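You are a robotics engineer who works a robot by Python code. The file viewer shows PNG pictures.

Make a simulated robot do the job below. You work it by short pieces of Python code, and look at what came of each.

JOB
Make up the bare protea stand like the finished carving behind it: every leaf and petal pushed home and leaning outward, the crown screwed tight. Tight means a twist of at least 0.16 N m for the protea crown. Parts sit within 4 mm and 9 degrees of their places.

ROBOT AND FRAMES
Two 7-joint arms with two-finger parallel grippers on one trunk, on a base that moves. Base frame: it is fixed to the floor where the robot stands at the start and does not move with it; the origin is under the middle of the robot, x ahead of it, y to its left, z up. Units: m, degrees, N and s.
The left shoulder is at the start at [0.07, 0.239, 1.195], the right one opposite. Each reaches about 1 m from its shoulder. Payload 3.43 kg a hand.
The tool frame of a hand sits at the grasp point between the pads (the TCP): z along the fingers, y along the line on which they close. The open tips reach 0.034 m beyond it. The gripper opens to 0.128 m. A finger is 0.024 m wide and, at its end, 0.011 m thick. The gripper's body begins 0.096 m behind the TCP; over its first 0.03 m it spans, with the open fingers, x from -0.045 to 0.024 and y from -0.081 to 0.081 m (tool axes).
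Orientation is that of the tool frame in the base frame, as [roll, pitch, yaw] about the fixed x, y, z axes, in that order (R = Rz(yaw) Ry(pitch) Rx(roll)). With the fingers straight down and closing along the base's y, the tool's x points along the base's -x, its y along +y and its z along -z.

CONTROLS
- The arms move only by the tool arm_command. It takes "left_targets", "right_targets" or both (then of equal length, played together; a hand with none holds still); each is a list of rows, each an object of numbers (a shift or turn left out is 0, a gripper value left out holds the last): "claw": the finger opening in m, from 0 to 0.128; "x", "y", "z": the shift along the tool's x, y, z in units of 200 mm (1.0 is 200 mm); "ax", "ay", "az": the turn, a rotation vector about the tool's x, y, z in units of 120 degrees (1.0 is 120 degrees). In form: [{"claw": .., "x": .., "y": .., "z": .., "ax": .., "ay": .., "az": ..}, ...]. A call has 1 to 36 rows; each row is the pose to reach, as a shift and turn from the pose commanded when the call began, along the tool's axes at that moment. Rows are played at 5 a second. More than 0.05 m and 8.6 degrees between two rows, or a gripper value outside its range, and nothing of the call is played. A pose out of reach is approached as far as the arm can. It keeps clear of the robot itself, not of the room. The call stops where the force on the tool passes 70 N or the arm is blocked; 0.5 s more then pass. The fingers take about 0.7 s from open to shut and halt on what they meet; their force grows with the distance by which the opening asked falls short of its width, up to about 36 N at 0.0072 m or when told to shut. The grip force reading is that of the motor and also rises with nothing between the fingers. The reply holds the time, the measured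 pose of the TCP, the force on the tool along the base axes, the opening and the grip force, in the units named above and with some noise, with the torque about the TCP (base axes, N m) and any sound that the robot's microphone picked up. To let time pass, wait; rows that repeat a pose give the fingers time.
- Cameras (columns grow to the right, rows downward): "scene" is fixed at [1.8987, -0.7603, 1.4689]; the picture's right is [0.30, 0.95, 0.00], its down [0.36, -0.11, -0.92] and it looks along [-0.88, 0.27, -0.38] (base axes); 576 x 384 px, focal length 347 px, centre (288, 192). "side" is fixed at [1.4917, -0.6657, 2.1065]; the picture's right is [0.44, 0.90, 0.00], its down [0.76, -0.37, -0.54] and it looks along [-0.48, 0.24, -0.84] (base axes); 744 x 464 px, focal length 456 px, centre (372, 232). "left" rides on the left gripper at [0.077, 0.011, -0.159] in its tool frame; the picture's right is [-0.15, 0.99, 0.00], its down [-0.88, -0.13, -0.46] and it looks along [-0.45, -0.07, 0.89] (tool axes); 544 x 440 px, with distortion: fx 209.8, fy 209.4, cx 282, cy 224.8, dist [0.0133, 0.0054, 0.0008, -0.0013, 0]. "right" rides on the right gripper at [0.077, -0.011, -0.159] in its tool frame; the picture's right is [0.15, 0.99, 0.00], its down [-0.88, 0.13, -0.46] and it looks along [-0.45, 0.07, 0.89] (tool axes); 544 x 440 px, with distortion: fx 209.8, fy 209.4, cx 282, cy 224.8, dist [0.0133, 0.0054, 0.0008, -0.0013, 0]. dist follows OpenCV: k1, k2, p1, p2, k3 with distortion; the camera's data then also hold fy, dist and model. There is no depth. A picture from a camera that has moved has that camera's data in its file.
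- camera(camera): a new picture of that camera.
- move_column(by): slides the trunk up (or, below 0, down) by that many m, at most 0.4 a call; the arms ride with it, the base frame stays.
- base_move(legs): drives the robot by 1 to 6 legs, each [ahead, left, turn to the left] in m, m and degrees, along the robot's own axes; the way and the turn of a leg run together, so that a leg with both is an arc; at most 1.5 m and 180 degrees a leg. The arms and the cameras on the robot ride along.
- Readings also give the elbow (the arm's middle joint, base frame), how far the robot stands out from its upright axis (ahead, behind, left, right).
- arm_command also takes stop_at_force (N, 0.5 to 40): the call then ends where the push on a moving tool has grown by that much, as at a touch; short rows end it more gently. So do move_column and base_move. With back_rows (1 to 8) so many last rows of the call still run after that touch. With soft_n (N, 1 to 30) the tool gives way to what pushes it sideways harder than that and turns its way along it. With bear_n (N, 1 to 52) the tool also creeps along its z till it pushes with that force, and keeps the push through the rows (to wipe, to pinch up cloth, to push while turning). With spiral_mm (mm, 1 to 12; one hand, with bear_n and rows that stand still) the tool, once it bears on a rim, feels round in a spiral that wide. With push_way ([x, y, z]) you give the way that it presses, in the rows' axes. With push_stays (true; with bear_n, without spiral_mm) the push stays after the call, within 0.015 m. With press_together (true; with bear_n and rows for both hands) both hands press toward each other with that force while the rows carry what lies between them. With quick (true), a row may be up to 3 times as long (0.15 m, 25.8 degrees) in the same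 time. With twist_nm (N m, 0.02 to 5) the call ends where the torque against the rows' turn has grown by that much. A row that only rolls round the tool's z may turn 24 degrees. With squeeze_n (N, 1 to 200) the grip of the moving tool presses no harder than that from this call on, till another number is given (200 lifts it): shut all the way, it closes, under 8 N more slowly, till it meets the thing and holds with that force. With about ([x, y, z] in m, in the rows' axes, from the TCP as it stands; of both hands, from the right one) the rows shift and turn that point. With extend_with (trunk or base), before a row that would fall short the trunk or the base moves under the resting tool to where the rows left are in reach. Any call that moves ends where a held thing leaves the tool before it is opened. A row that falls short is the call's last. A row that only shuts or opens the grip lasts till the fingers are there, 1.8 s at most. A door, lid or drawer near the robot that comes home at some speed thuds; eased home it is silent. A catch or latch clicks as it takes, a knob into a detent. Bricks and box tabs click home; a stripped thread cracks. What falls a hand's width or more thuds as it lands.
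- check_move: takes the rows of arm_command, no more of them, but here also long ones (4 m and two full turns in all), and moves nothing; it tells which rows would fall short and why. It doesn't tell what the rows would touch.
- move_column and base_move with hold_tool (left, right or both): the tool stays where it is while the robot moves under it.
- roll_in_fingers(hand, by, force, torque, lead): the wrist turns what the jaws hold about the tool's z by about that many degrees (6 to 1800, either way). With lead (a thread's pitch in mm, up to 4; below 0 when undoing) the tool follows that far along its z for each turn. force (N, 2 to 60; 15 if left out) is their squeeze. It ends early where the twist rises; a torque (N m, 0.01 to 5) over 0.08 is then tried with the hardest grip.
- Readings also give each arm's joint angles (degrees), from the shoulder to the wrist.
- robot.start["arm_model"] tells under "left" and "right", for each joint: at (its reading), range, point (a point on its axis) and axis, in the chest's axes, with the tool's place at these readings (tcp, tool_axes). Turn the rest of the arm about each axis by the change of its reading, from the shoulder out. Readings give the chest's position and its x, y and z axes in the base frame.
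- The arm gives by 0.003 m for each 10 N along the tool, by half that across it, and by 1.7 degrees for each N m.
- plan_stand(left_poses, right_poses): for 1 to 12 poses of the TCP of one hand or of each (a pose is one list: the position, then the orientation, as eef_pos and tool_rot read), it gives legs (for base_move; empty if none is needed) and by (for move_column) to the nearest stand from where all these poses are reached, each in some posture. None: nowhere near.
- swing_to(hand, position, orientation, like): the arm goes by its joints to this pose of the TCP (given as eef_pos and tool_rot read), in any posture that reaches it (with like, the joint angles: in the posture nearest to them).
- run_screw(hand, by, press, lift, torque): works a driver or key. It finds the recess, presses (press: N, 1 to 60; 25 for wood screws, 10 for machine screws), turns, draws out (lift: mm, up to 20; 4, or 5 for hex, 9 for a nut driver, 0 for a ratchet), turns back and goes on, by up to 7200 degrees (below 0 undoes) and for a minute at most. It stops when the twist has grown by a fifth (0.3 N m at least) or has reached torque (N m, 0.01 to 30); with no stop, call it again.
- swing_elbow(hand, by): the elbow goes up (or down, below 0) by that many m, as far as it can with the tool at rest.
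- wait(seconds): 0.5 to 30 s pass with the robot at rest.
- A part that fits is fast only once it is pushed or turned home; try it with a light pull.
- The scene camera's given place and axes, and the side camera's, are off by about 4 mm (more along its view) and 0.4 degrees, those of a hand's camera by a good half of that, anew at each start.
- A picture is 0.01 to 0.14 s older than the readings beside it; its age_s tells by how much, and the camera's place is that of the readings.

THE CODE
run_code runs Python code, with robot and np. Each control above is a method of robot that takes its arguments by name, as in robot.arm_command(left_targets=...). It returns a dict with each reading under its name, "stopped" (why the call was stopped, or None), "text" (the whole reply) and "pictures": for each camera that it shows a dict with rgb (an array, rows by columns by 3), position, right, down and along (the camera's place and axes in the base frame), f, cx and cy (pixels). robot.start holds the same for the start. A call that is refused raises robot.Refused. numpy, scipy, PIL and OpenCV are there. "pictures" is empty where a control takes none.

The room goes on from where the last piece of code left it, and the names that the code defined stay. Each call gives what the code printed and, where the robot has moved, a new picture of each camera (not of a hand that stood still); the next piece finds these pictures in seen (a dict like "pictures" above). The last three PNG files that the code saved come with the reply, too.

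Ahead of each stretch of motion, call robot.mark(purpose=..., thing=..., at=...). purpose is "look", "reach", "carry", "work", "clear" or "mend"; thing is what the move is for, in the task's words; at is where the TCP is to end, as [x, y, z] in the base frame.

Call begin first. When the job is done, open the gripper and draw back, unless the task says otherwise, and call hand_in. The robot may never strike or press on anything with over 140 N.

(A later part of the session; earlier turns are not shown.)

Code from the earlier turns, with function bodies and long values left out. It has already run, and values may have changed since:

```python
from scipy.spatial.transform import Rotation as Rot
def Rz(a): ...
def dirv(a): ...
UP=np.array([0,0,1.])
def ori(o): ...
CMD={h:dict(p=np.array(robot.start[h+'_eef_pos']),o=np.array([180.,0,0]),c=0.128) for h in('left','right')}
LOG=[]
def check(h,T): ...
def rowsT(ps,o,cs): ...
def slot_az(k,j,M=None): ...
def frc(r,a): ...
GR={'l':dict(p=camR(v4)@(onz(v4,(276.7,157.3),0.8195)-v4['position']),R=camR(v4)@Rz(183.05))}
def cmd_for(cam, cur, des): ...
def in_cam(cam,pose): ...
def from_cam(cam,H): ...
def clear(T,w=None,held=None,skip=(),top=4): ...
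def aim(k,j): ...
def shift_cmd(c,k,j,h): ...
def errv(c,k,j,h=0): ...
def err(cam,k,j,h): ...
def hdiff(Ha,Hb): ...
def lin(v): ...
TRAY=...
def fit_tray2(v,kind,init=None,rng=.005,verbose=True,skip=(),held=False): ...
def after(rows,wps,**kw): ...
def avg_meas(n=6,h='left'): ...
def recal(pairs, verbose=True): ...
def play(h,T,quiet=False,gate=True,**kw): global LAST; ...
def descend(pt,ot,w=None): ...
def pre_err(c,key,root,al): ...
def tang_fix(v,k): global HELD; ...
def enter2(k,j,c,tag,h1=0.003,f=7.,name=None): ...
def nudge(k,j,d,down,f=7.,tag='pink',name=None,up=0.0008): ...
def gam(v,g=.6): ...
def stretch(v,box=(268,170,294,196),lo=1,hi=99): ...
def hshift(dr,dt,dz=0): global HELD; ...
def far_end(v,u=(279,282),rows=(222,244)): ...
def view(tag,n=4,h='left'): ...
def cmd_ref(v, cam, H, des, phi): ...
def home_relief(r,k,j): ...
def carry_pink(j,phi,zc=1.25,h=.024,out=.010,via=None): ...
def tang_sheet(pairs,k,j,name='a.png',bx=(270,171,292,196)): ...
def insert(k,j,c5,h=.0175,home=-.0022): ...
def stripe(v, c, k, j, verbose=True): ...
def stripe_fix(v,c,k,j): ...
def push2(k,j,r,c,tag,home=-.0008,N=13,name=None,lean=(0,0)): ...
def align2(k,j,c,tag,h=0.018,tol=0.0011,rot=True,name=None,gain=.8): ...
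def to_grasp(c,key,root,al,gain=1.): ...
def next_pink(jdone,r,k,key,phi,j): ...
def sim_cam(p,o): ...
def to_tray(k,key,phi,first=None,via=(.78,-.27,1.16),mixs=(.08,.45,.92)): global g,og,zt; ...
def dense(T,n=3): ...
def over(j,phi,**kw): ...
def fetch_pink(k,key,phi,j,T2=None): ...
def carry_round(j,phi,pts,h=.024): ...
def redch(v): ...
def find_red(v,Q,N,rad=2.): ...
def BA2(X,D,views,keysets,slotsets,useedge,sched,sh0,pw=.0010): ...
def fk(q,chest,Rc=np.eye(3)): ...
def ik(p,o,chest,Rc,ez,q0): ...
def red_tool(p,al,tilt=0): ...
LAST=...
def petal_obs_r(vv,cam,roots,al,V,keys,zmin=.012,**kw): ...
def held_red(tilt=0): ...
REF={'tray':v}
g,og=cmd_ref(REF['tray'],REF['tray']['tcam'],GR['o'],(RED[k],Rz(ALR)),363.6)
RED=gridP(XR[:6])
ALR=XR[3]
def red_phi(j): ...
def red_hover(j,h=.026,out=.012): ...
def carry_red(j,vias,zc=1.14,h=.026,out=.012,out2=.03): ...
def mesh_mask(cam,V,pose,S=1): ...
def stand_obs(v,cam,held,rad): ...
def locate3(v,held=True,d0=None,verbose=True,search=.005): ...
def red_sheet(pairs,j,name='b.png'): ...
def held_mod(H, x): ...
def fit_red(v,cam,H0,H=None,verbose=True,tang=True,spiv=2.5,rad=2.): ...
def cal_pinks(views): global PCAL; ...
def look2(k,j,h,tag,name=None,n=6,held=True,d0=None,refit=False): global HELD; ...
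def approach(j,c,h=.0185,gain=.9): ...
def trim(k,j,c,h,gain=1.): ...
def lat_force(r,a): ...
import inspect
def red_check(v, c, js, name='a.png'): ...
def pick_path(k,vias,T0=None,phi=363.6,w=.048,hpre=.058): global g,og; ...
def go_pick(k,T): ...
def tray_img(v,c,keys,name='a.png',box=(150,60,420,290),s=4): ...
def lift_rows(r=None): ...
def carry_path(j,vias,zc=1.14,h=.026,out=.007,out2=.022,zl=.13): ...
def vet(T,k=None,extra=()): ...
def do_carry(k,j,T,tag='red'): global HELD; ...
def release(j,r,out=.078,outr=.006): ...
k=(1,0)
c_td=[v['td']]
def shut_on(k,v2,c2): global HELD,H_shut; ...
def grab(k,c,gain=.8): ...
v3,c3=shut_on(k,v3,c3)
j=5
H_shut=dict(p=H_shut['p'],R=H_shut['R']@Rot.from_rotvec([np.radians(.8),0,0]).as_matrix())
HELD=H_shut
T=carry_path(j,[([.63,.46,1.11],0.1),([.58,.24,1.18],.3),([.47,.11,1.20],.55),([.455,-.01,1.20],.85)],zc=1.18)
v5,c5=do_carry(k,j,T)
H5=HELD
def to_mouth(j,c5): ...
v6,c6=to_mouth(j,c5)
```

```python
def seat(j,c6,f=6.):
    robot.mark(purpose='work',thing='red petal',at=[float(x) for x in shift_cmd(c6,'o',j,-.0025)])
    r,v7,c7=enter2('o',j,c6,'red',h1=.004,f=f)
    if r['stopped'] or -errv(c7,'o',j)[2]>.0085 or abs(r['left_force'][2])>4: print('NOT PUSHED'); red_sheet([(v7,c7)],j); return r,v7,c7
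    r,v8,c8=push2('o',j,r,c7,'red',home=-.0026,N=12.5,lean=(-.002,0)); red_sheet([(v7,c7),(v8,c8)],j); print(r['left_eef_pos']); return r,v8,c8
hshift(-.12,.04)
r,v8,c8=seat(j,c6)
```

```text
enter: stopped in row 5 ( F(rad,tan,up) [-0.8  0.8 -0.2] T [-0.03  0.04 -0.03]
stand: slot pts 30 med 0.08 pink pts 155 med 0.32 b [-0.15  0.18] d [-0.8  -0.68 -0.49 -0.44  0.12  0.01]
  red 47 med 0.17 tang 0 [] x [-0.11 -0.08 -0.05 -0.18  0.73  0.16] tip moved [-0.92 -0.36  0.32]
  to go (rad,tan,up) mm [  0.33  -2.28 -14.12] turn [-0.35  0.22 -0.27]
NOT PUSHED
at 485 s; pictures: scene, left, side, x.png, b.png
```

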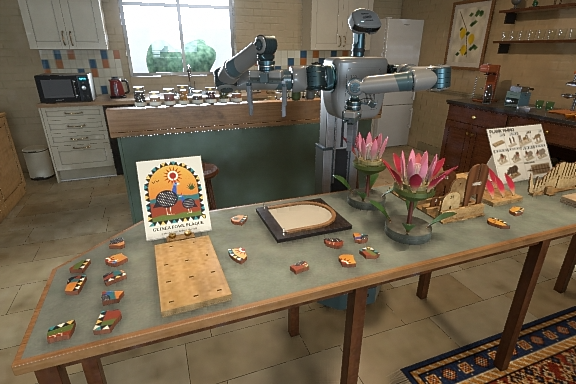

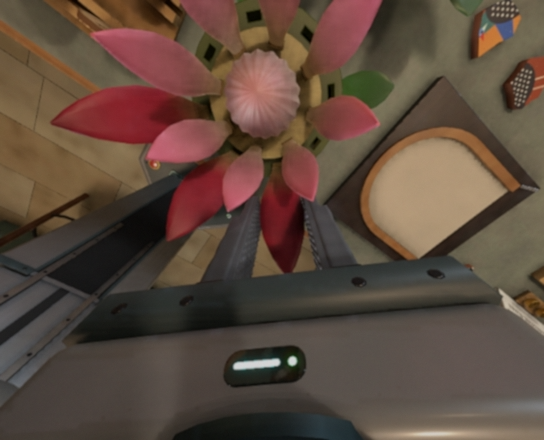

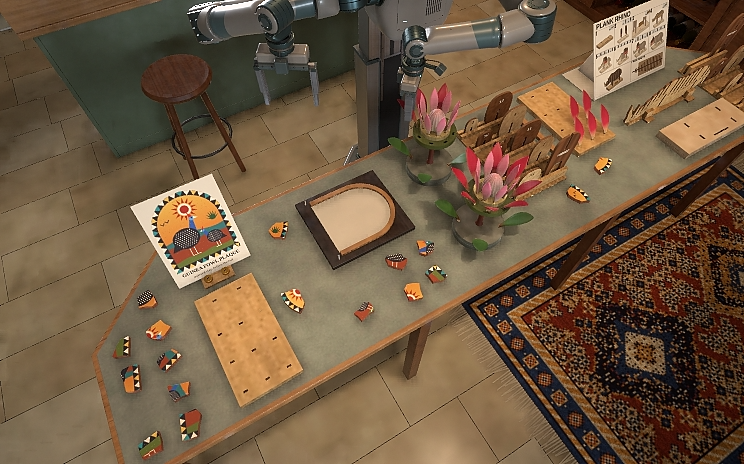

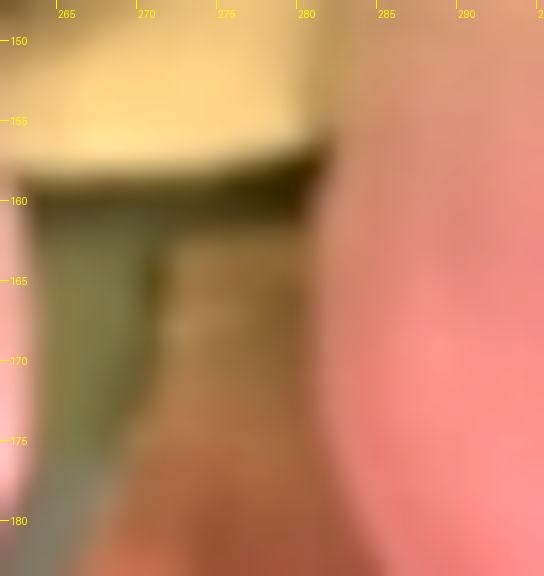

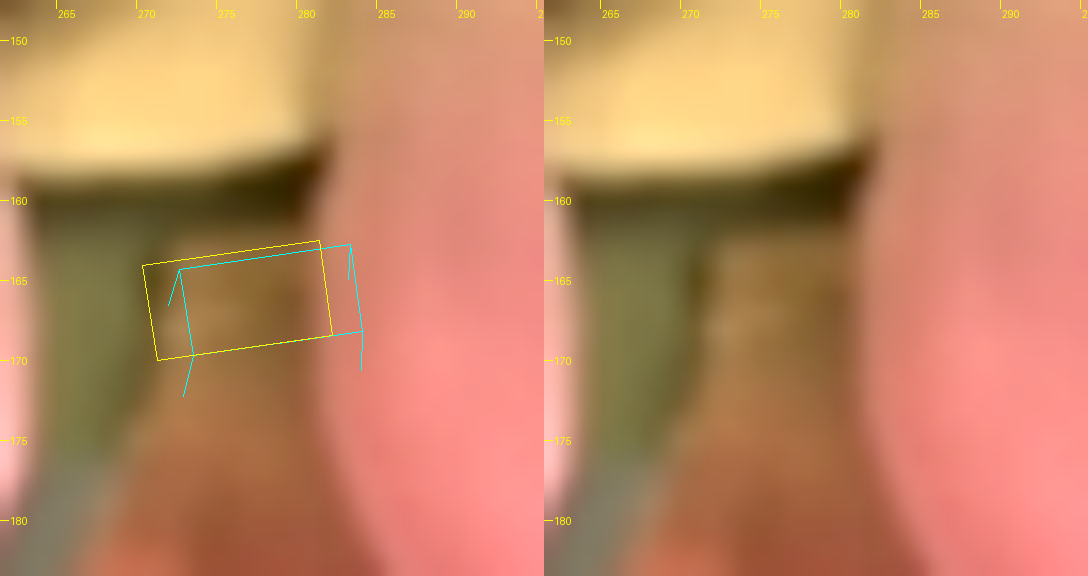

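```python
for x in LOG[-3:]: print(x['time'],x['left_eef_pos'],x['left_tool_rot'],x['left_joint angles'],x['left_elbow'],x['chest position'])
print(CMD['left'], v6['cmd'])
Hold=HELD
Hn=fit_red(v8,c8,HELD,rad=2.5); Hn=fit_red(v8,c8,HELD,H=Hn); hdiff(Hn,Hold); HELD=Hn; err(c8,'o',j,0); red_sheet([(v8,c8)],j)
```

```text
482.6 [0.5277, -0.0585, 1.0959] [-179.0, 0.0, 48.7] [94.9, -9.9, -93.7, 105.2, -85.8, 84.6, 162.9] [0.6358, 0.2602, 1.3636] [0.1541, 0.1182, 1.3312]
483.7 [0.5301, -0.0535, 1.085] [-179.4, -0.4, 48.8] [94.3, -9.3, -94.7, 105.9, -87.0, 84.1, 162.9] [0.633, 0.2641, 1.3578] [0.1541, 0.1181, 1.3312]
485.3 [0.5329, -0.055, 1.0823] [-179.5, -0.4, 48.9] [93.9, -9.3, -95.1, 105.5, -87.5, 83.8, 162.7] [0.6341, 0.2645, 1.3597] [0.1545, 0.1183, 1.3311]
{'p': array([ 0.5316, -0.0563,  1.0823]), 'o': array([408.8597,  -0.3199,  -0.649 ]), 'c': np.float64(0.0)} {'p': array([ 0.5311, -0.0567,  1.0856]), 'o': array([408.8597,  -0.3199,  -0.649 ]), 'c': np.float64(0.0)}
  red 47 med 0.16 tang 5 [ 0.   0.   0.   0.  -0.1] x [-0.07 -0.01 -0.03 -0.    1.77  0.04] tip moved [-2.03 -0.04  0.88]
  red 47 med 0.16 tang 5 [ 0.   0.   0.   0.  -0.1] x [-0.07 -0.01 -0.04  0.    1.77  0.04] tip moved [-2.03 -0.04  0.87]
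  dH (rad,tan,up) mm [-1.63 -0.04  0.87] deg [0.   1.77 0.04]
  to go (rad,tan,up) mm [  1.97  -2.23 -14.98] turn [-0.35 -1.54 -0.32]
at 485 s; pictures: x.png, b.png
```

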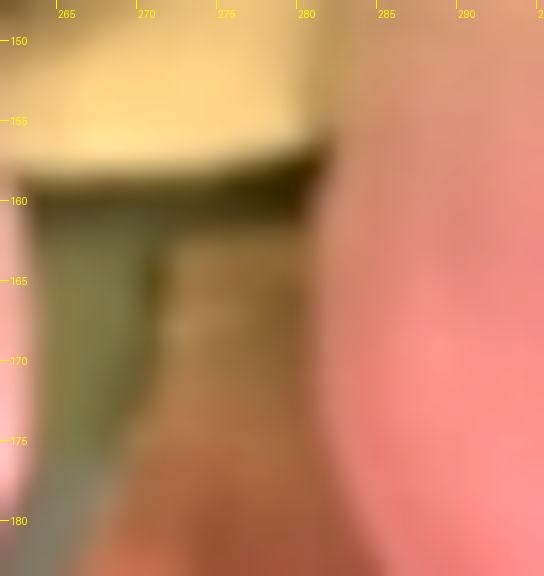

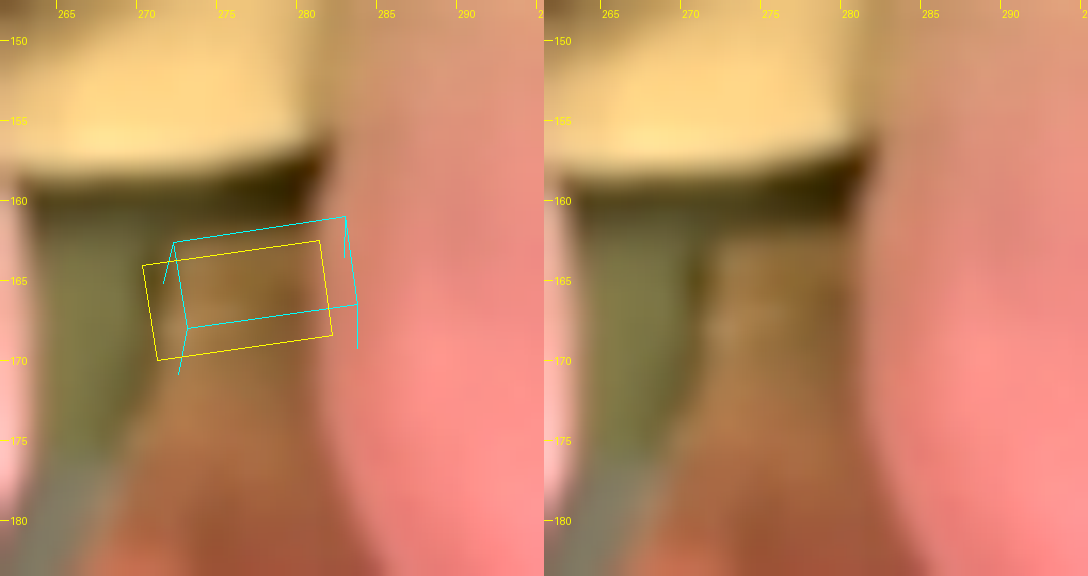

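```python
robot.mark(purpose='mend',thing='red petal',at=[float(x) for x in shift_cmd(c8,'o',j,.017)])
def reaim(j,c,h=.017,gain=1.):
    a=slot_az('o',j); e=errv(c,'o',j,h); pt,ot=cmd_for(c,from_cam(c,HELD),(aim('o',j)+h*UP,Rz(a)))
    if np.abs(ot-CMD['left']['o']).max()<.8: pt,ot=shift_cmd(c,'o',j,h),CMD['left']['o']
    p0=CMD['left']['p']; o0=CMD['left']['o']; pt=pt-(1-gain)*Rz(a)@np.r_[e[:2],0]
    T=np.array([np.r_[p0+.0025*UP,o0,0],np.r_[pt+.0012*UP,ot,0],np.r_[pt,ot,0]])
    r=play('left',T,quiet=True,gate=False); frc(r,a)
    v,c=look2('o',j,h,'red'); Hn=fit_red(v,c,HELD); hdiff(Hn,HELD); red_sheet([(v,c)],j); return v,c
v6,c6=reaim(j,c8,gain=.9); print(LAST['left_joint angles'],LAST['left_eef_pos'],CMD['left']['p'])
```

```text
F(rad,tan,up) [ 0.1 -0.3  0.4] T [ 0.02  0.01 -0.02]
stand: slot pts 35 med 0.12 pink pts 150 med 0.33 b [-0.15  0.21] d [-1.77  0.49  0.6  -0.34  0.05 -0.  ]
  red 46 med 0.14 tang 0 [] x [ 0.02 -0.02 -0.02 -0.02 -0.06  0.07] tip moved [ 0.09 -0.08 -0.05]
  to go (rad,tan,up) mm [ 0.53  0.21 -1.52] turn [ 0.13 -0.33  0.2 ]
  red 47 med 0.13 tang 7 [ 0.2  0.1 -0.  -0.  -0.  -0.1 -0.1] x [-0.   -0.02 -0.03 -0.08 -0.36  0.05] tip moved [ 0.39 -0.14 -0.21]
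  dH (rad,tan,up) mm [ 0.31 -0.12 -0.21] deg [-0.08 -0.36  0.05]
[93.7, -8.6, -94.3, 105.7, -86.6, 83.7, 161.5] [0.5317, -0.0536, 1.0858] [ 0.5303 -0.0551  1.0851]
at 486 s; pictures: scene, left, side, x.png, b.png
```

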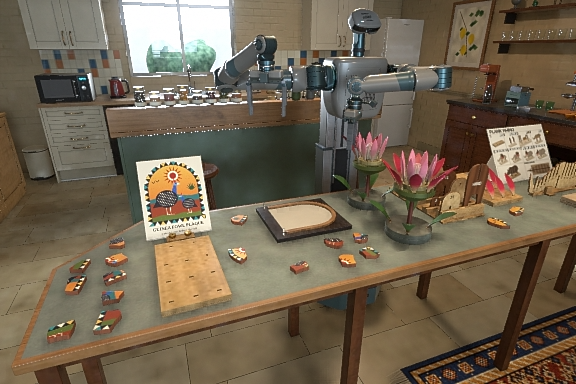

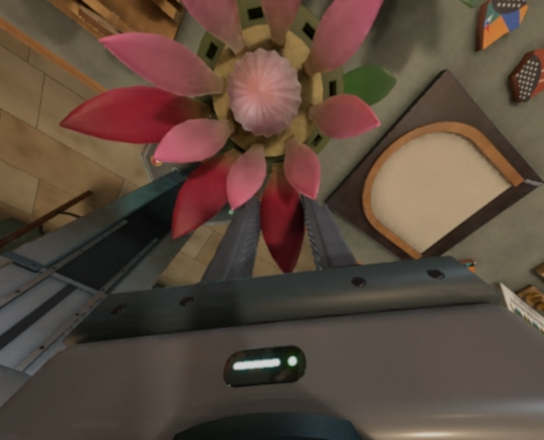

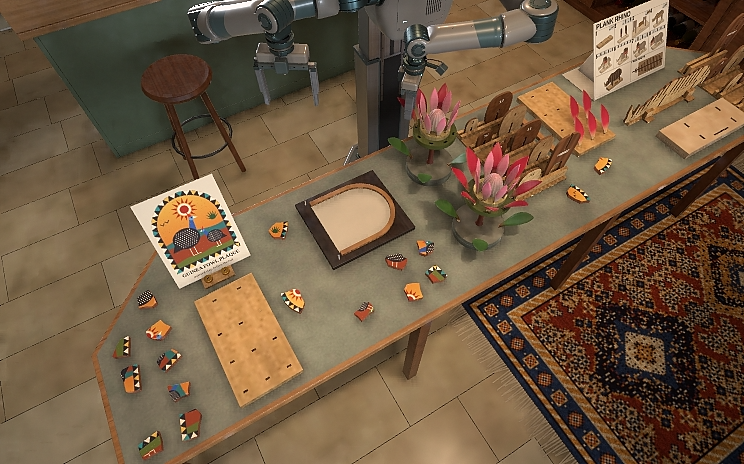

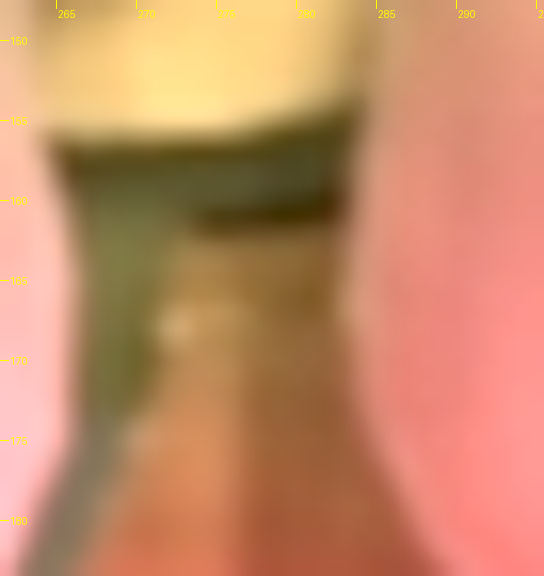

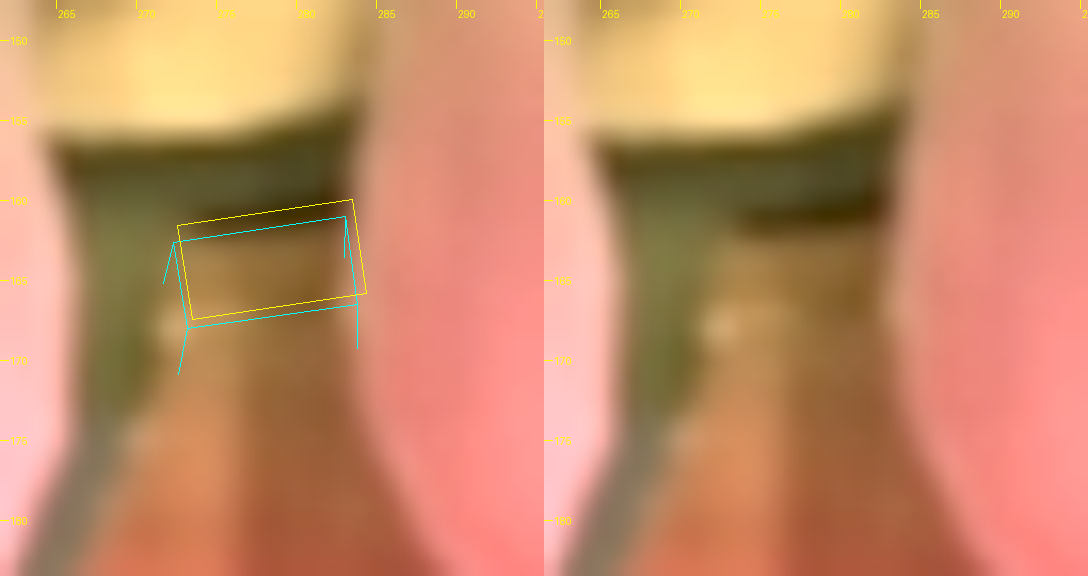

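```python
hshift(.15,-.05)
robot.mark(purpose='work',thing='red petal',at=[float(x) for x in shift_cmd(c6,'o',j,-.0025)])
def lower(j,dz,d=(0,0),f=5.):
    a=slot_az('o',j); p=CMD['left']['p']+Rz(a)@np.r_[d,0]; o=CMD['left']['o']; n=max(2,int(np.ceil(dz/.003)))
    r=play('left',rowsT([p-dz*(i+1)/n*UP for i in range(n)],o,[0]*n),stop_at_force=f,quiet=True,gate=False); print('lower:',(r['stopped'] or '')[:18],end=' '); frc(r,a)
    v,c=look2('o',j,0,'red'); return r,v,c
r,v7,c7=lower(j,.0025); print(r['left_joint angles'],r['left_eef_pos']); red_sheet([(v7,c7)],j)
```

```text
lower:  F(rad,tan,up) [ 0.2 -0.8 -0.3] T [ 0.01 -0.01  0.01]
stand: slot pts 35 med 0.09 pink pts 150 med 0.31 b [-0.17  0.19] d [-0.71  0.16  0.37 -0.53  0.12 -0.07]
  red 46 med 0.14 tang 0 [] x [ 0.01  0.03 -0.05 -0.01 -0.16  0.07] tip moved [ 0.18 -0.02 -0.13]
  to go (rad,tan,up) mm [  0.44   0.7  -14.47] turn [ 0.23 -0.26  0.23]
[93.4, -8.6, -94.7, 105.7, -86.9, 83.5, 161.5] [0.5318, -0.0544, 1.0815]
at 487 s; pictures: scene, left, side, x.png, b.png
```

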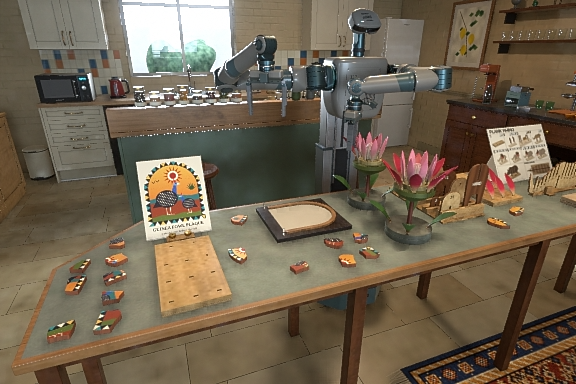

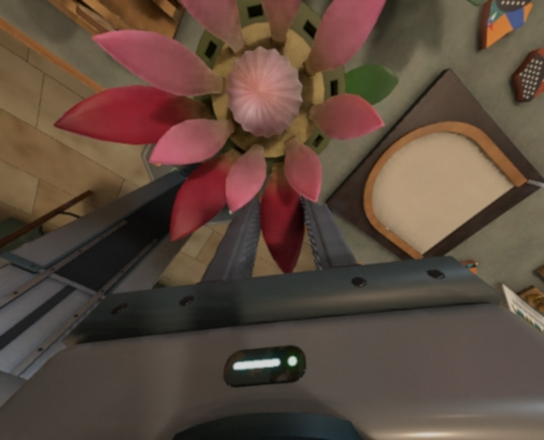

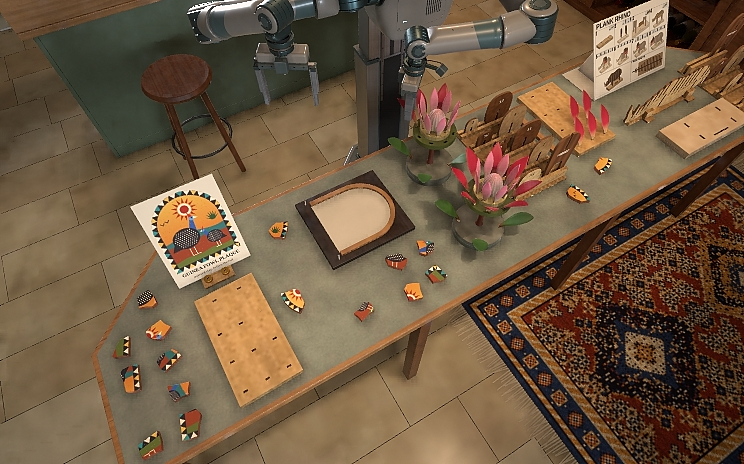

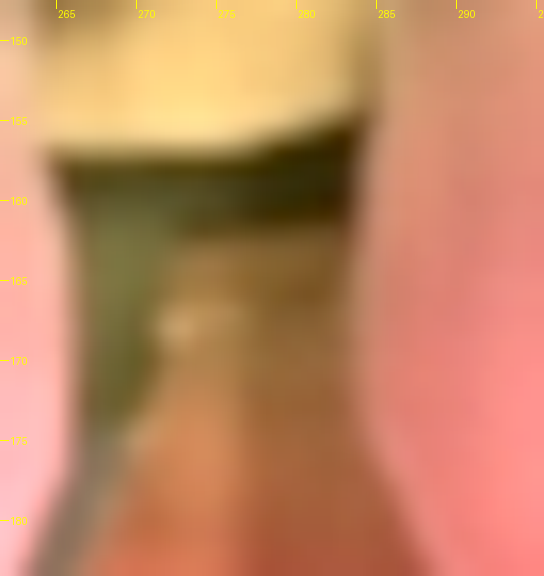

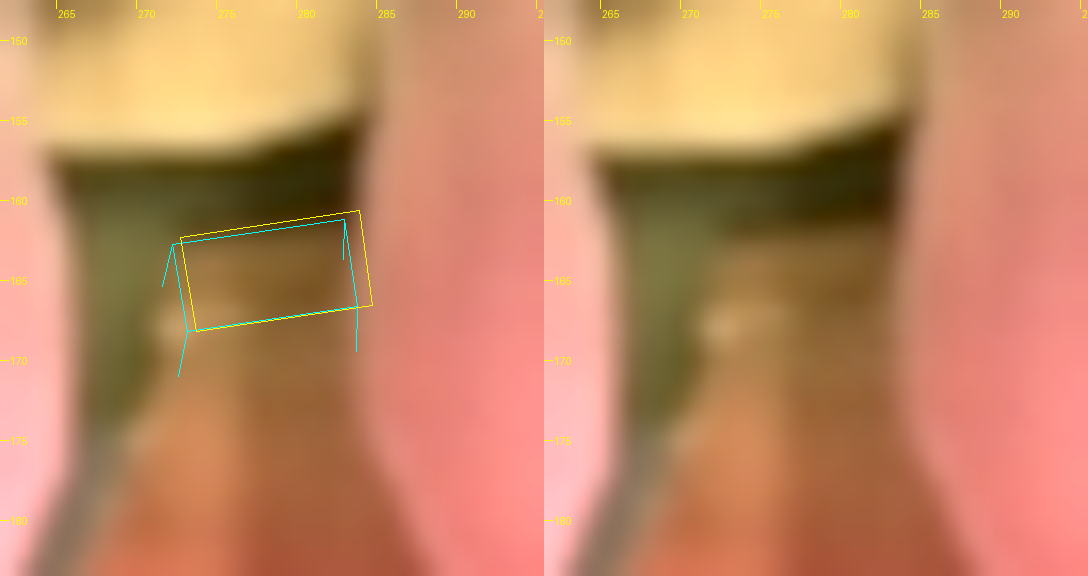

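```python
r,v7,c7=lower(j,.0095,d=(.0002,.0003),f=7.); print(r['left_joint angles'],r['left_eef_pos'])
if not r['stopped'] and -errv(c7,'o',j)[2]<.0085 and abs(r['left_force'][2])<4:
    r,v8,c8=push2('o',j,r,c7,'red',home=-.0026,N=12.5,lean=(-.002,0)); red_sheet([(v7,c7),(v8,c8)],j); print(r['left_eef_pos'])
else: red_sheet([(v7,c7)],j)
```

```text
lower:  F(rad,tan,up) [0.3 1.5 1. ] T [ 0.03  0.03 -0.03]
stand: slot pts 34 med 0.09 pink pts 152 med 0.31 b [-0.17  0.15] d [-0.63 -0.37 -0.27 -0.43  0.14 -0.07]
  red 46 med 0.14 tang 0 [] x [-0.04  0.01 -0.07 -0.04  0.01  0.09] tip moved [-0.05 -0.08 -0.07]
  to go (rad,tan,up) mm [-0.24  0.49 -6.06] turn [ 0.01 -0.27  0.26]
[92.8, -8.7, -95.5, 105.8, -87.9, 82.9, 161.7] [0.5317, -0.0537, 1.0741]
push:  w 0.0397 F(rad,tan,up) [ 3.4  2.8 13.7] T [ 0.15 -0.06  0.02]
stand: slot pts 34 med 0.1 pink pts 149 med 0.35 b [-0.15  0.13] d [-0.7   0.3   0.28 -0.42  0.12 -0.  ]
  red 38 med 0.14 tang 0 [] x [-0.07 -0.02 -0.06 -0.09  0.43  0.09] tip moved [-0.54 -0.16  0.16]
  to go (rad,tan,up) mm [-0.27  0.62  2.68] turn [-0.23 -0.1   0.28]
[0.5306, -0.0531, 1.0645]
at 490 s; pictures: scene, left, side, x.png, b.png
```

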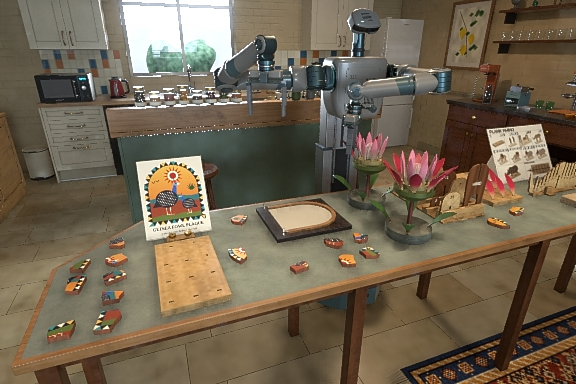

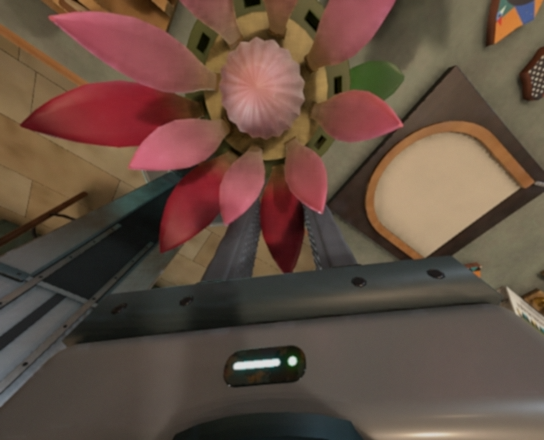

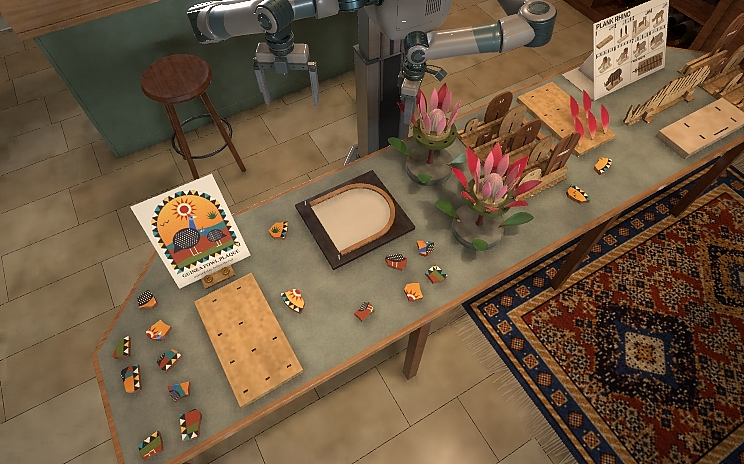

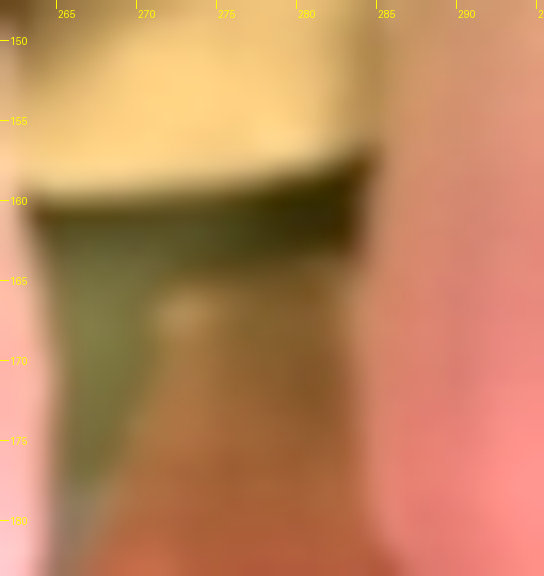

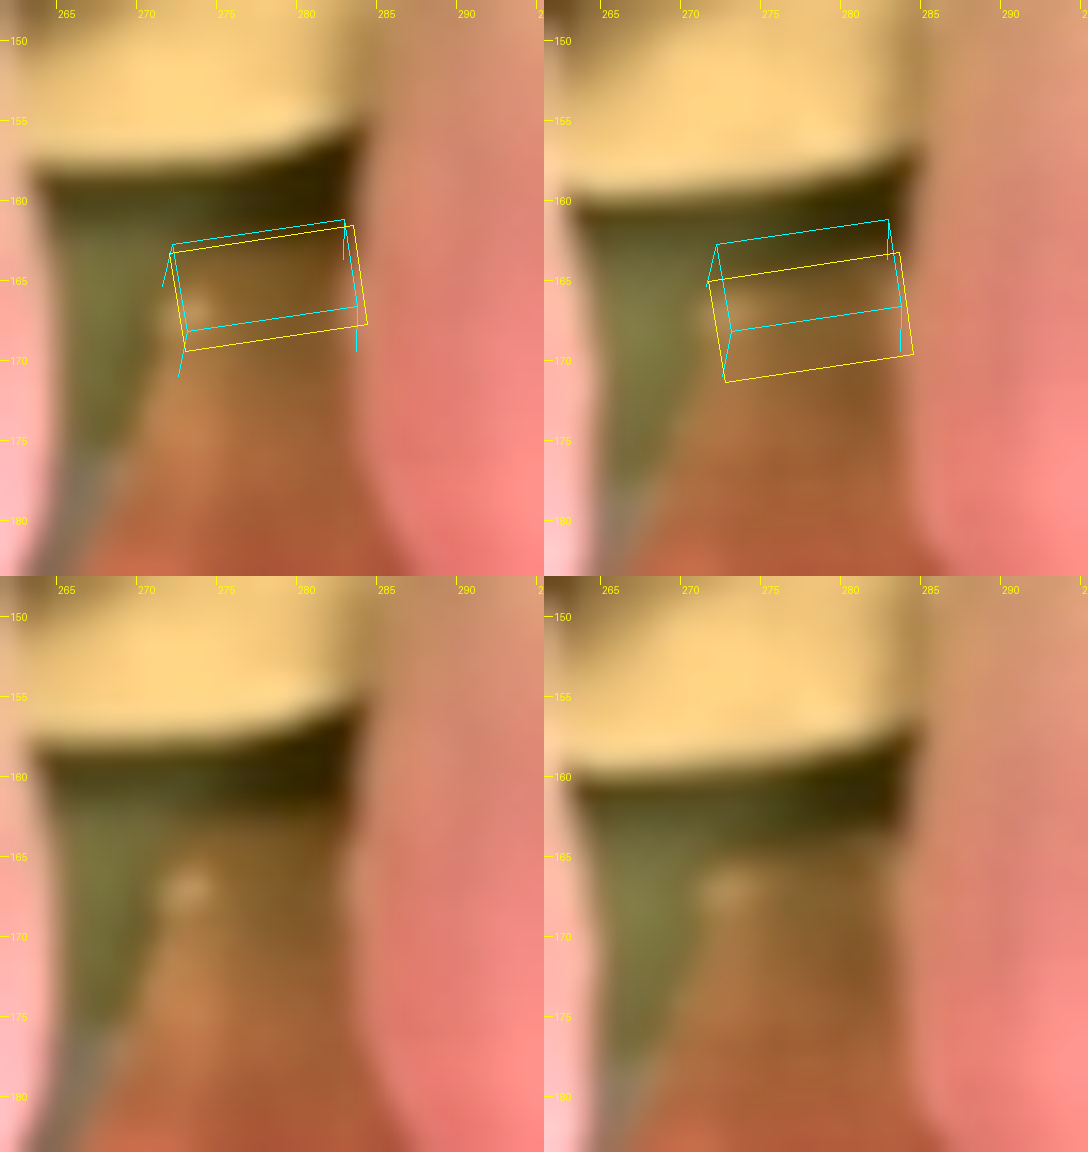

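```python
vf,cf=release(j,r,out=.105,outr=.004)
k=(1,1)
T=pick_path(k,[([.545,.02,1.185],.2),([.59,.25,1.16],.6),([.625,.49,1.08],.95)])
print(len(T),g.round(4),og.round(2)); print(check('left',T)); clear(dense(T),top=6,skip=(f'red{k}',))
```

```text
clearance mm [('o5/finger', 4), ('o4/finger', 11), ('i4/finger', 14)]
F(rad,tan,up) [-0.1  0.   0.1] T [ 0.02 -0.01  0.01]
stand: slot pts 20 med 0.1 pink pts 119 med 0.18 b [-0.24  0.25] d [-1.34 -0.39 -1.38 -0.39  0.07 -0.01]

 red 3 pts 64 height off home mm -1.8 tilt (side,out) deg [0.4 1.3]
 red 4 pts 50 height off home mm 1.7 tilt (side,out) deg [ 0.3 -0.9]
 red 5 pts 54 height off home mm -0.9 tilt (side,out) deg [ 0.2 -0.6]
21 [0.6349 0.6327 0.8867] [363.78  -0.22   0.04]
every row is in reach
clearance mm [('i5/finger', 16), ('i4/finger', 17), ('i2/finger', 20), ('red(1, 2)/finger', 22), ('i3/finger', 23), ('i1/finger', 28)]
at 492 s; pictures: scene, left, side, a.png
```

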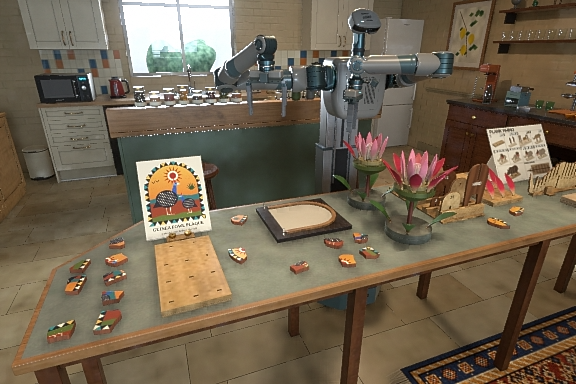

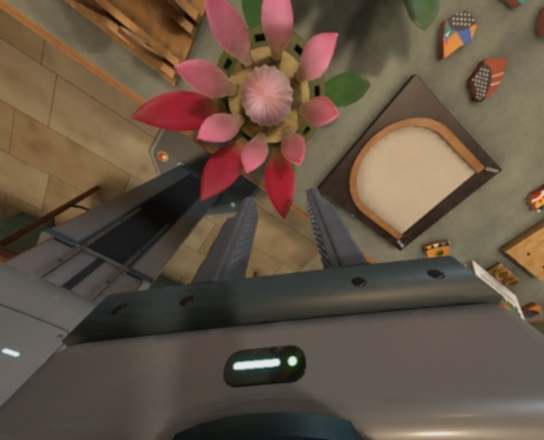

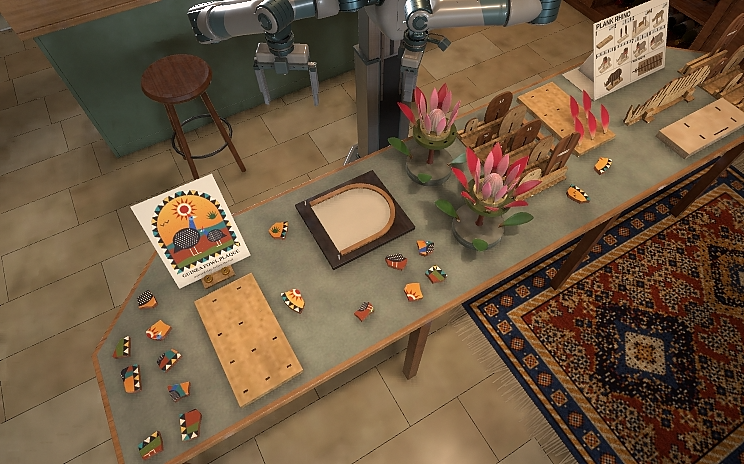

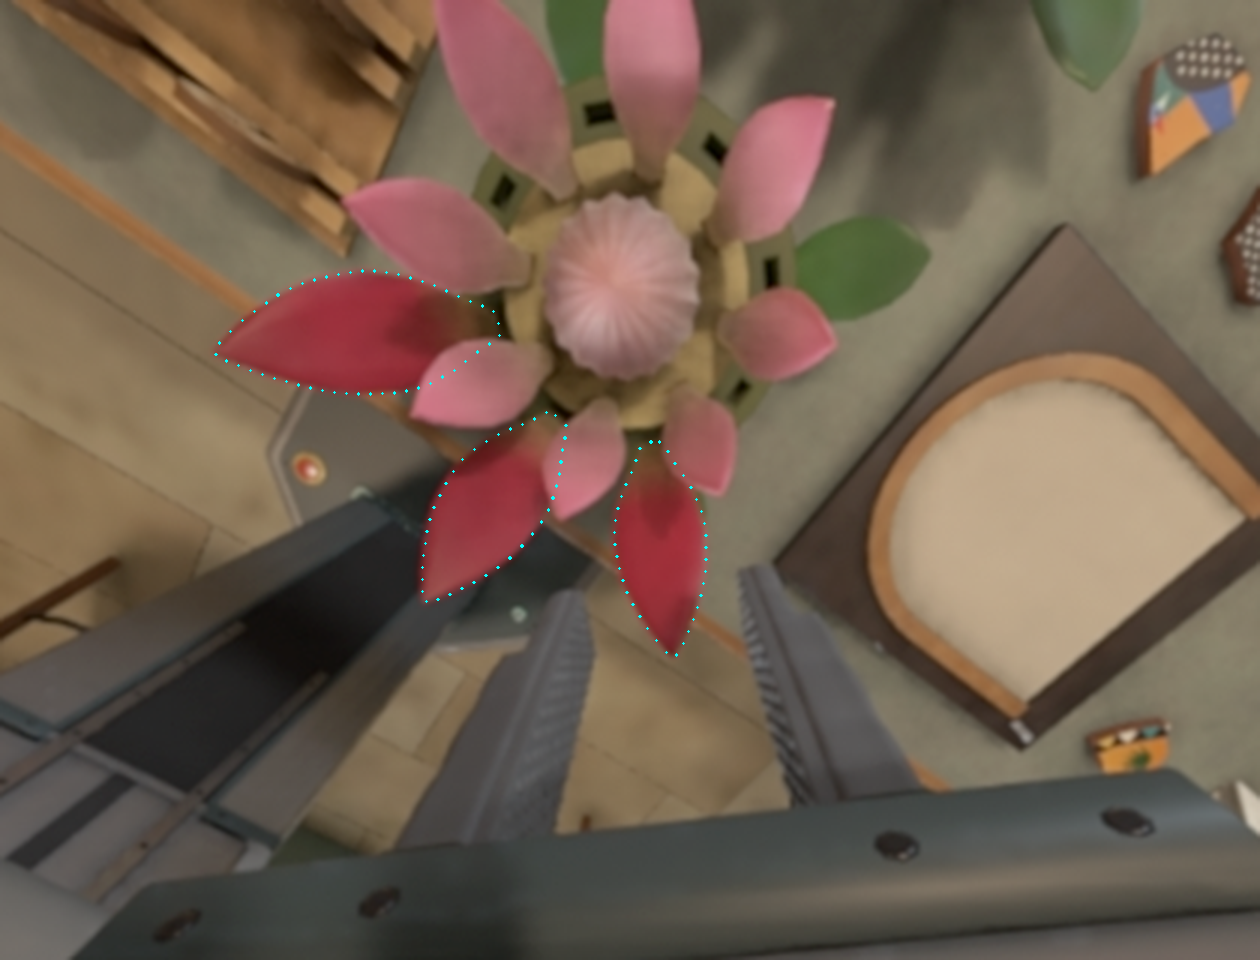

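```python
T=pick_path(k,[([.545,.02,1.19],.2),([.59,.25,1.165],.6),([.625,.49,1.08],.95)])
assert clear(dense(T),top=4,skip=(f'red{k}',))>.014
v,c=go_pick(k,T); c_td=[v['td']]
v3,c3=grab(k,c); tray_img(v3,c3,TRAY['o']['left'])
```

```text
clearance mm [('i5/finger', 17), ('i4/finger', 18), ('red(1, 2)/finger', 22), ('i2/finger', 25)]
t 496.9 stop: None | p [0.6367, 0.6346, 0.9466] o [363.8  -0.1  -0.1] F [0.7, -0.2, -1.1] T [-0.01, 0.02, 0.0] w 0.0485 g 0.2 
   q [73.2, 75.9, -93.2, 106.0, -99.8, 72.5, 34.8] elbow [0.3442, 0.7708, 1.2934]
    ["left joints allow a turn about the tool's z of: [200.0, -130.0]"]
tray [(311, 0.3), (2, 1.34), (37, 0.25)] d [ 0.94 -0.79 -0.36  0.    0.37 -0.17]
tcp to go (tool) mm [ 1.45  0.41 57.03] turn [0.07 0.26 0.05]
down None [0.3, 0.1, 0.9]
tray [(396, 0.32), (2, 1.68), (29, 0.36)] d [ 1.32 -1.03 -0.23 -0.04  0.32 -0.07]
tcp to go (tool) mm [-0.81  0.4  -1.24] turn [-0.07 -0.1   0.03]
tcp to go (tool) mm [-0.81  0.4  -1.24] turn [-0.07 -0.1   0.03]
t 499.5 stop: None | p [0.6379, 0.6334, 0.8901] o [363.8  -0.2   0. ] F [-0.1, 0.0, 0.6] T [-0.01, -0.01, -0.02] w 0.0394 g 36.1 
   q [67.5, 72.9, -94.6, 101.6, -102.8, 65.7, 34.8] elbow [0.3535, 0.7628, 1.2712]
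    ["left joints allow a turn about the tool's z of: [200.0, -130.0]"]
tray [(369, 0.33), (2, 1.74), (31, 0.35)] d [ 1.87 -0.58 -0.52 -0.02  0.33 -0.17]
  dH (rad,tan,up) mm [ 1.33 -0.02  0.86] deg [-0.02  0.04  0.01]
at 500 s; pictures: scene, left, side, a.png
```

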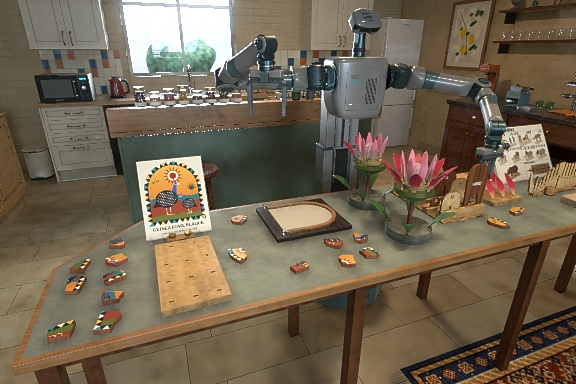

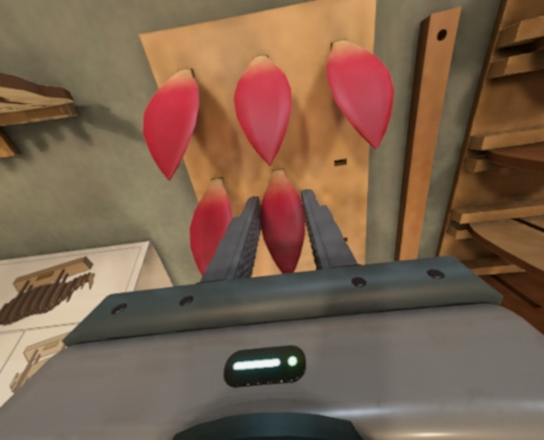

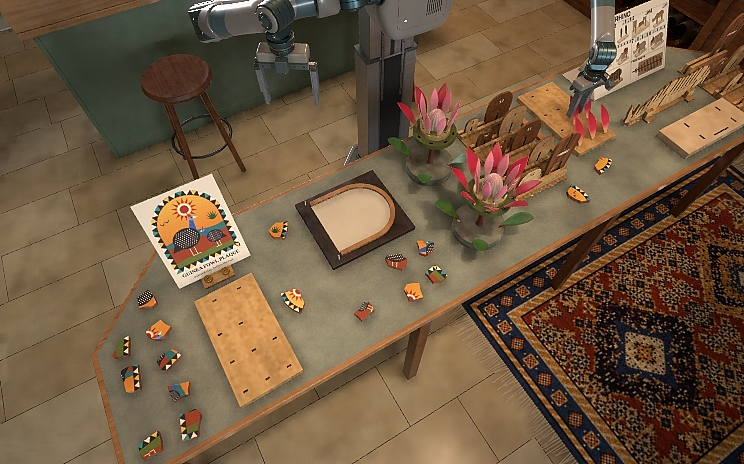

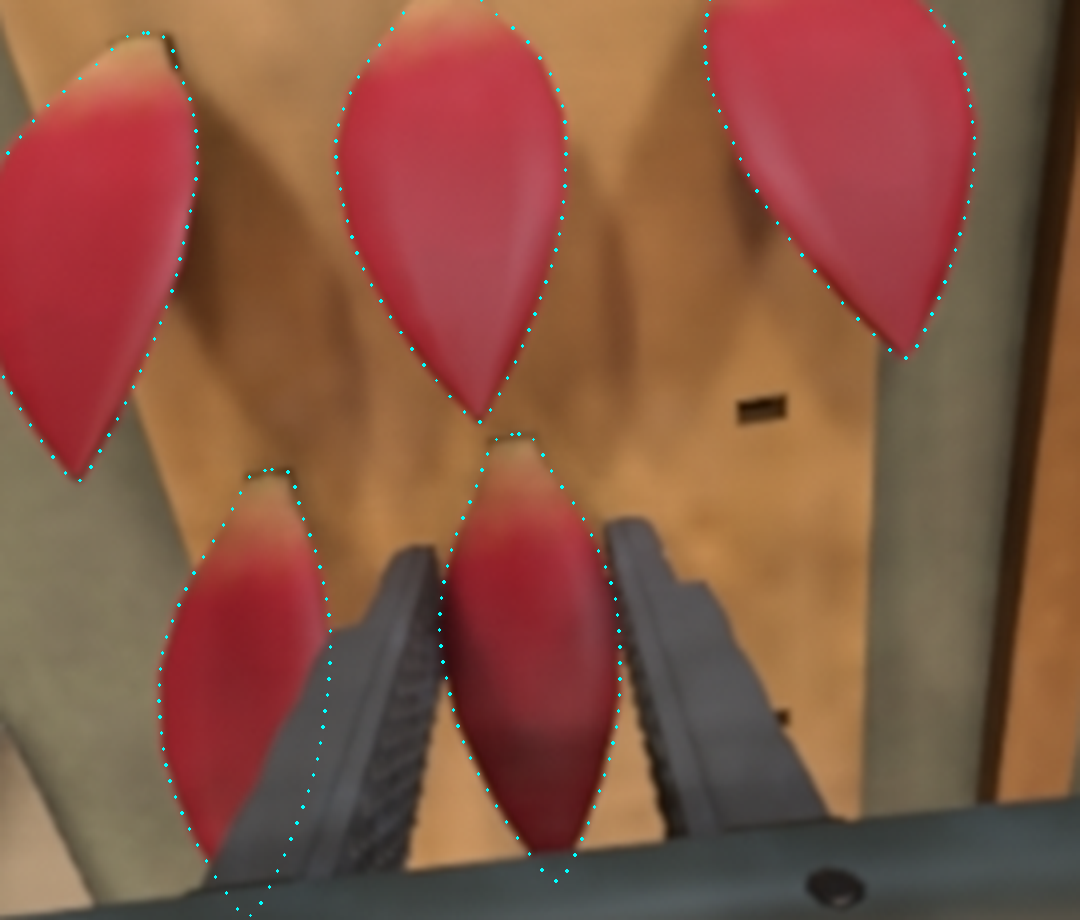

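```python
j=6
T=carry_path(j,[([.635,.45,1.13],0.25),([.63,.17,1.228],.6),([.61,-.06,1.232],.92)],zc=1.195,out2=.026)
print(T.round(3)[:,:4]); vet(T,k)
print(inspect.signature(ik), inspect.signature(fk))
```

```text
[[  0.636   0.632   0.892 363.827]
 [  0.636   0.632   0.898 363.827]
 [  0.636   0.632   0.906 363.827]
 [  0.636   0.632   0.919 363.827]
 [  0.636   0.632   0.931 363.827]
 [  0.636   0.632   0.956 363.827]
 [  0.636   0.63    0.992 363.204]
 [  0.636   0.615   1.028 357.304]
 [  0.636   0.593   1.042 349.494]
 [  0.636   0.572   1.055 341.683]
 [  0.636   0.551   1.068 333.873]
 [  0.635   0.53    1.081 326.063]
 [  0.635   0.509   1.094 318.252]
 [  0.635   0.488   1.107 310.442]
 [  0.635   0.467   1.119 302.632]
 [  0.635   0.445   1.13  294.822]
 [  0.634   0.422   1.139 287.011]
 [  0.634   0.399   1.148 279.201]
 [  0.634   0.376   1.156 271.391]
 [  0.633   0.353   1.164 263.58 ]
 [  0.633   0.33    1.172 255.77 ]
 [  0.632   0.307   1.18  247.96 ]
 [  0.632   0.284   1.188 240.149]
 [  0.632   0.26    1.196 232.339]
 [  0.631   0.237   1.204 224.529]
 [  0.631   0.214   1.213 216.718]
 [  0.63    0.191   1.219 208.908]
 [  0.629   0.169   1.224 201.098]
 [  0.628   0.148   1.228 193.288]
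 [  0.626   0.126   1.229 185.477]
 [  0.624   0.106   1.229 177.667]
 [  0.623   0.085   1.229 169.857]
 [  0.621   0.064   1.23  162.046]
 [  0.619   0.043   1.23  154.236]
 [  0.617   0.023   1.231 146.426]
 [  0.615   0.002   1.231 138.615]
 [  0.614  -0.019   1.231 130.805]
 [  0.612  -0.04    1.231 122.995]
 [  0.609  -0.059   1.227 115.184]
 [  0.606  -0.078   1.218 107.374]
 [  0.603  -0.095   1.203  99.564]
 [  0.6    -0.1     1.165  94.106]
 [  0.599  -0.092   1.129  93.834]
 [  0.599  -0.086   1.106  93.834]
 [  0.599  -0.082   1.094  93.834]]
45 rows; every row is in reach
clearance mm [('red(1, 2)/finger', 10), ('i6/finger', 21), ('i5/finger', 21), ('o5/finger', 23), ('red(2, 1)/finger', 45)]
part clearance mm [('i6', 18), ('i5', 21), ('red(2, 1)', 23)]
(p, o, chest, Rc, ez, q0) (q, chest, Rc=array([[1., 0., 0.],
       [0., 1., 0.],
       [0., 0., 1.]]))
at 500 s; pictures: scene, side
```

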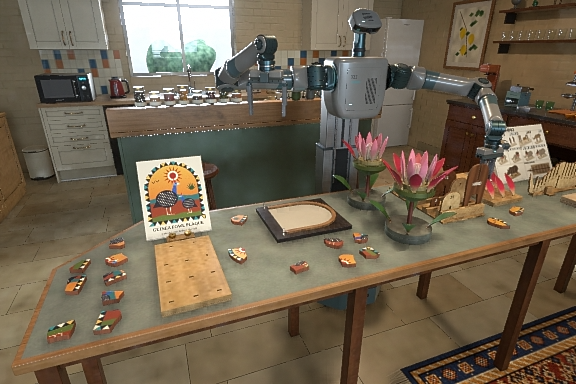

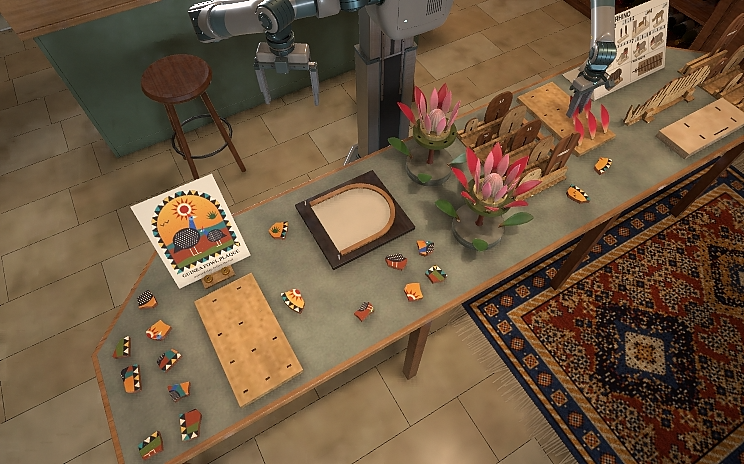

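```python
def carry_long(j,vias,zc=1.195,h=.026,out=.007,out2=.026,w=8.45):
    p=CMD['left']['p']; o0=CMD['left']['o']; F=np.array(LAST['left_force']); rel=np.r_[np.clip(F[:2]*.0003,-.001,.001),0]
    T0=rowsT([p+rel+z*UP for z in (.003,.009,.017,.03,.052,.08,.105,.12)],o0,[0]*8); a=slot_az('o',j); pt,ot=red_hover(j,h,out); mix=lambda f_:o0+(ot-o0)*f_
    wps=[(np.array(q),mix(f_),0) for q,f_ in vias]+[(np.r_[(pt+out2*dirv(a))[:2],zc],mix(.975),0),(pt+.03*UP+.008*dirv(a),ot,0),(pt,ot,0)]
    return T0,after(T0,wps,w=w,ease=1.)
T0,T1=carry_long(j,[([.635,.42,1.14],0.25),([.63,.17,1.228],.6),([.61,-.06,1.232],.9)])
print(len(T1)); print(T1.round(3)[:,:4]); T=np.r_[T0,T1]; vet(T,k)
pt,ot=red_hover(j,-.008,0); print(check('left',np.r_[T,[np.r_[pt,ot,0]]]))
st=np.diff(T,axis=0); print(np.linalg.norm(st[:,:3],axis=1).max(),np.linalg.norm(st[:,3:6],axis=1).max())
```

```text
35
[[  0.636   0.619   1.017 359.692]
 [  0.636   0.593   1.033 351.423]
 [  0.636   0.567   1.049 343.153]
 [  0.636   0.541   1.065 334.883]
 [  0.635   0.515   1.081 326.613]
 [  0.635   0.489   1.097 318.344]
 [  0.635   0.463   1.113 310.074]
 [  0.635   0.438   1.127 301.804]
 [  0.635   0.414   1.14  293.534]
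 [  0.634   0.391   1.15  285.265]
 [  0.634   0.369   1.158 276.995]
 [  0.634   0.347   1.166 268.725]
 [  0.633   0.325   1.173 260.455]
 [  0.633   0.303   1.181 252.186]
 [  0.632   0.281   1.189 243.916]
 [  0.632   0.259   1.197 235.646]
 [  0.631   0.238   1.204 227.376]
 [  0.631   0.216   1.212 219.107]
 [  0.63    0.194   1.219 210.837]
 [  0.629   0.171   1.224 202.567]
 [  0.628   0.148   1.227 194.297]
 [  0.626   0.125   1.229 186.028]
 [  0.624   0.102   1.229 177.758]
 [  0.622   0.078   1.23  169.488]
 [  0.62    0.055   1.23  161.218]
 [  0.618   0.031   1.23  152.949]
 [  0.616   0.008   1.231 144.679]
 [  0.614  -0.016   1.231 136.409]
 [  0.612  -0.039   1.231 128.139]
 [  0.609  -0.061   1.226 119.87 ]
 [  0.606  -0.082   1.215 111.6  ]
 [  0.602  -0.099   1.197 103.33 ]
 [  0.6    -0.098   1.156  96.92 ]
 [  0.599  -0.087   1.115  93.889]
 [  0.599  -0.082   1.094  93.834]]
43 rows; every row is in reach
clearance mm [('red(1, 2)/finger', 10), ('i6/finger', 21), ('i5/finger', 21), ('o5/finger', 23), ('red(2, 1)/finger', 45)]
part clearance mm [('i6', 20), ('i5', 20), ('red(2, 1)', 23)]
every row is in reach
0.04306115737426416 8.269747444226063
at 500 s; pictures: scene, side
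```

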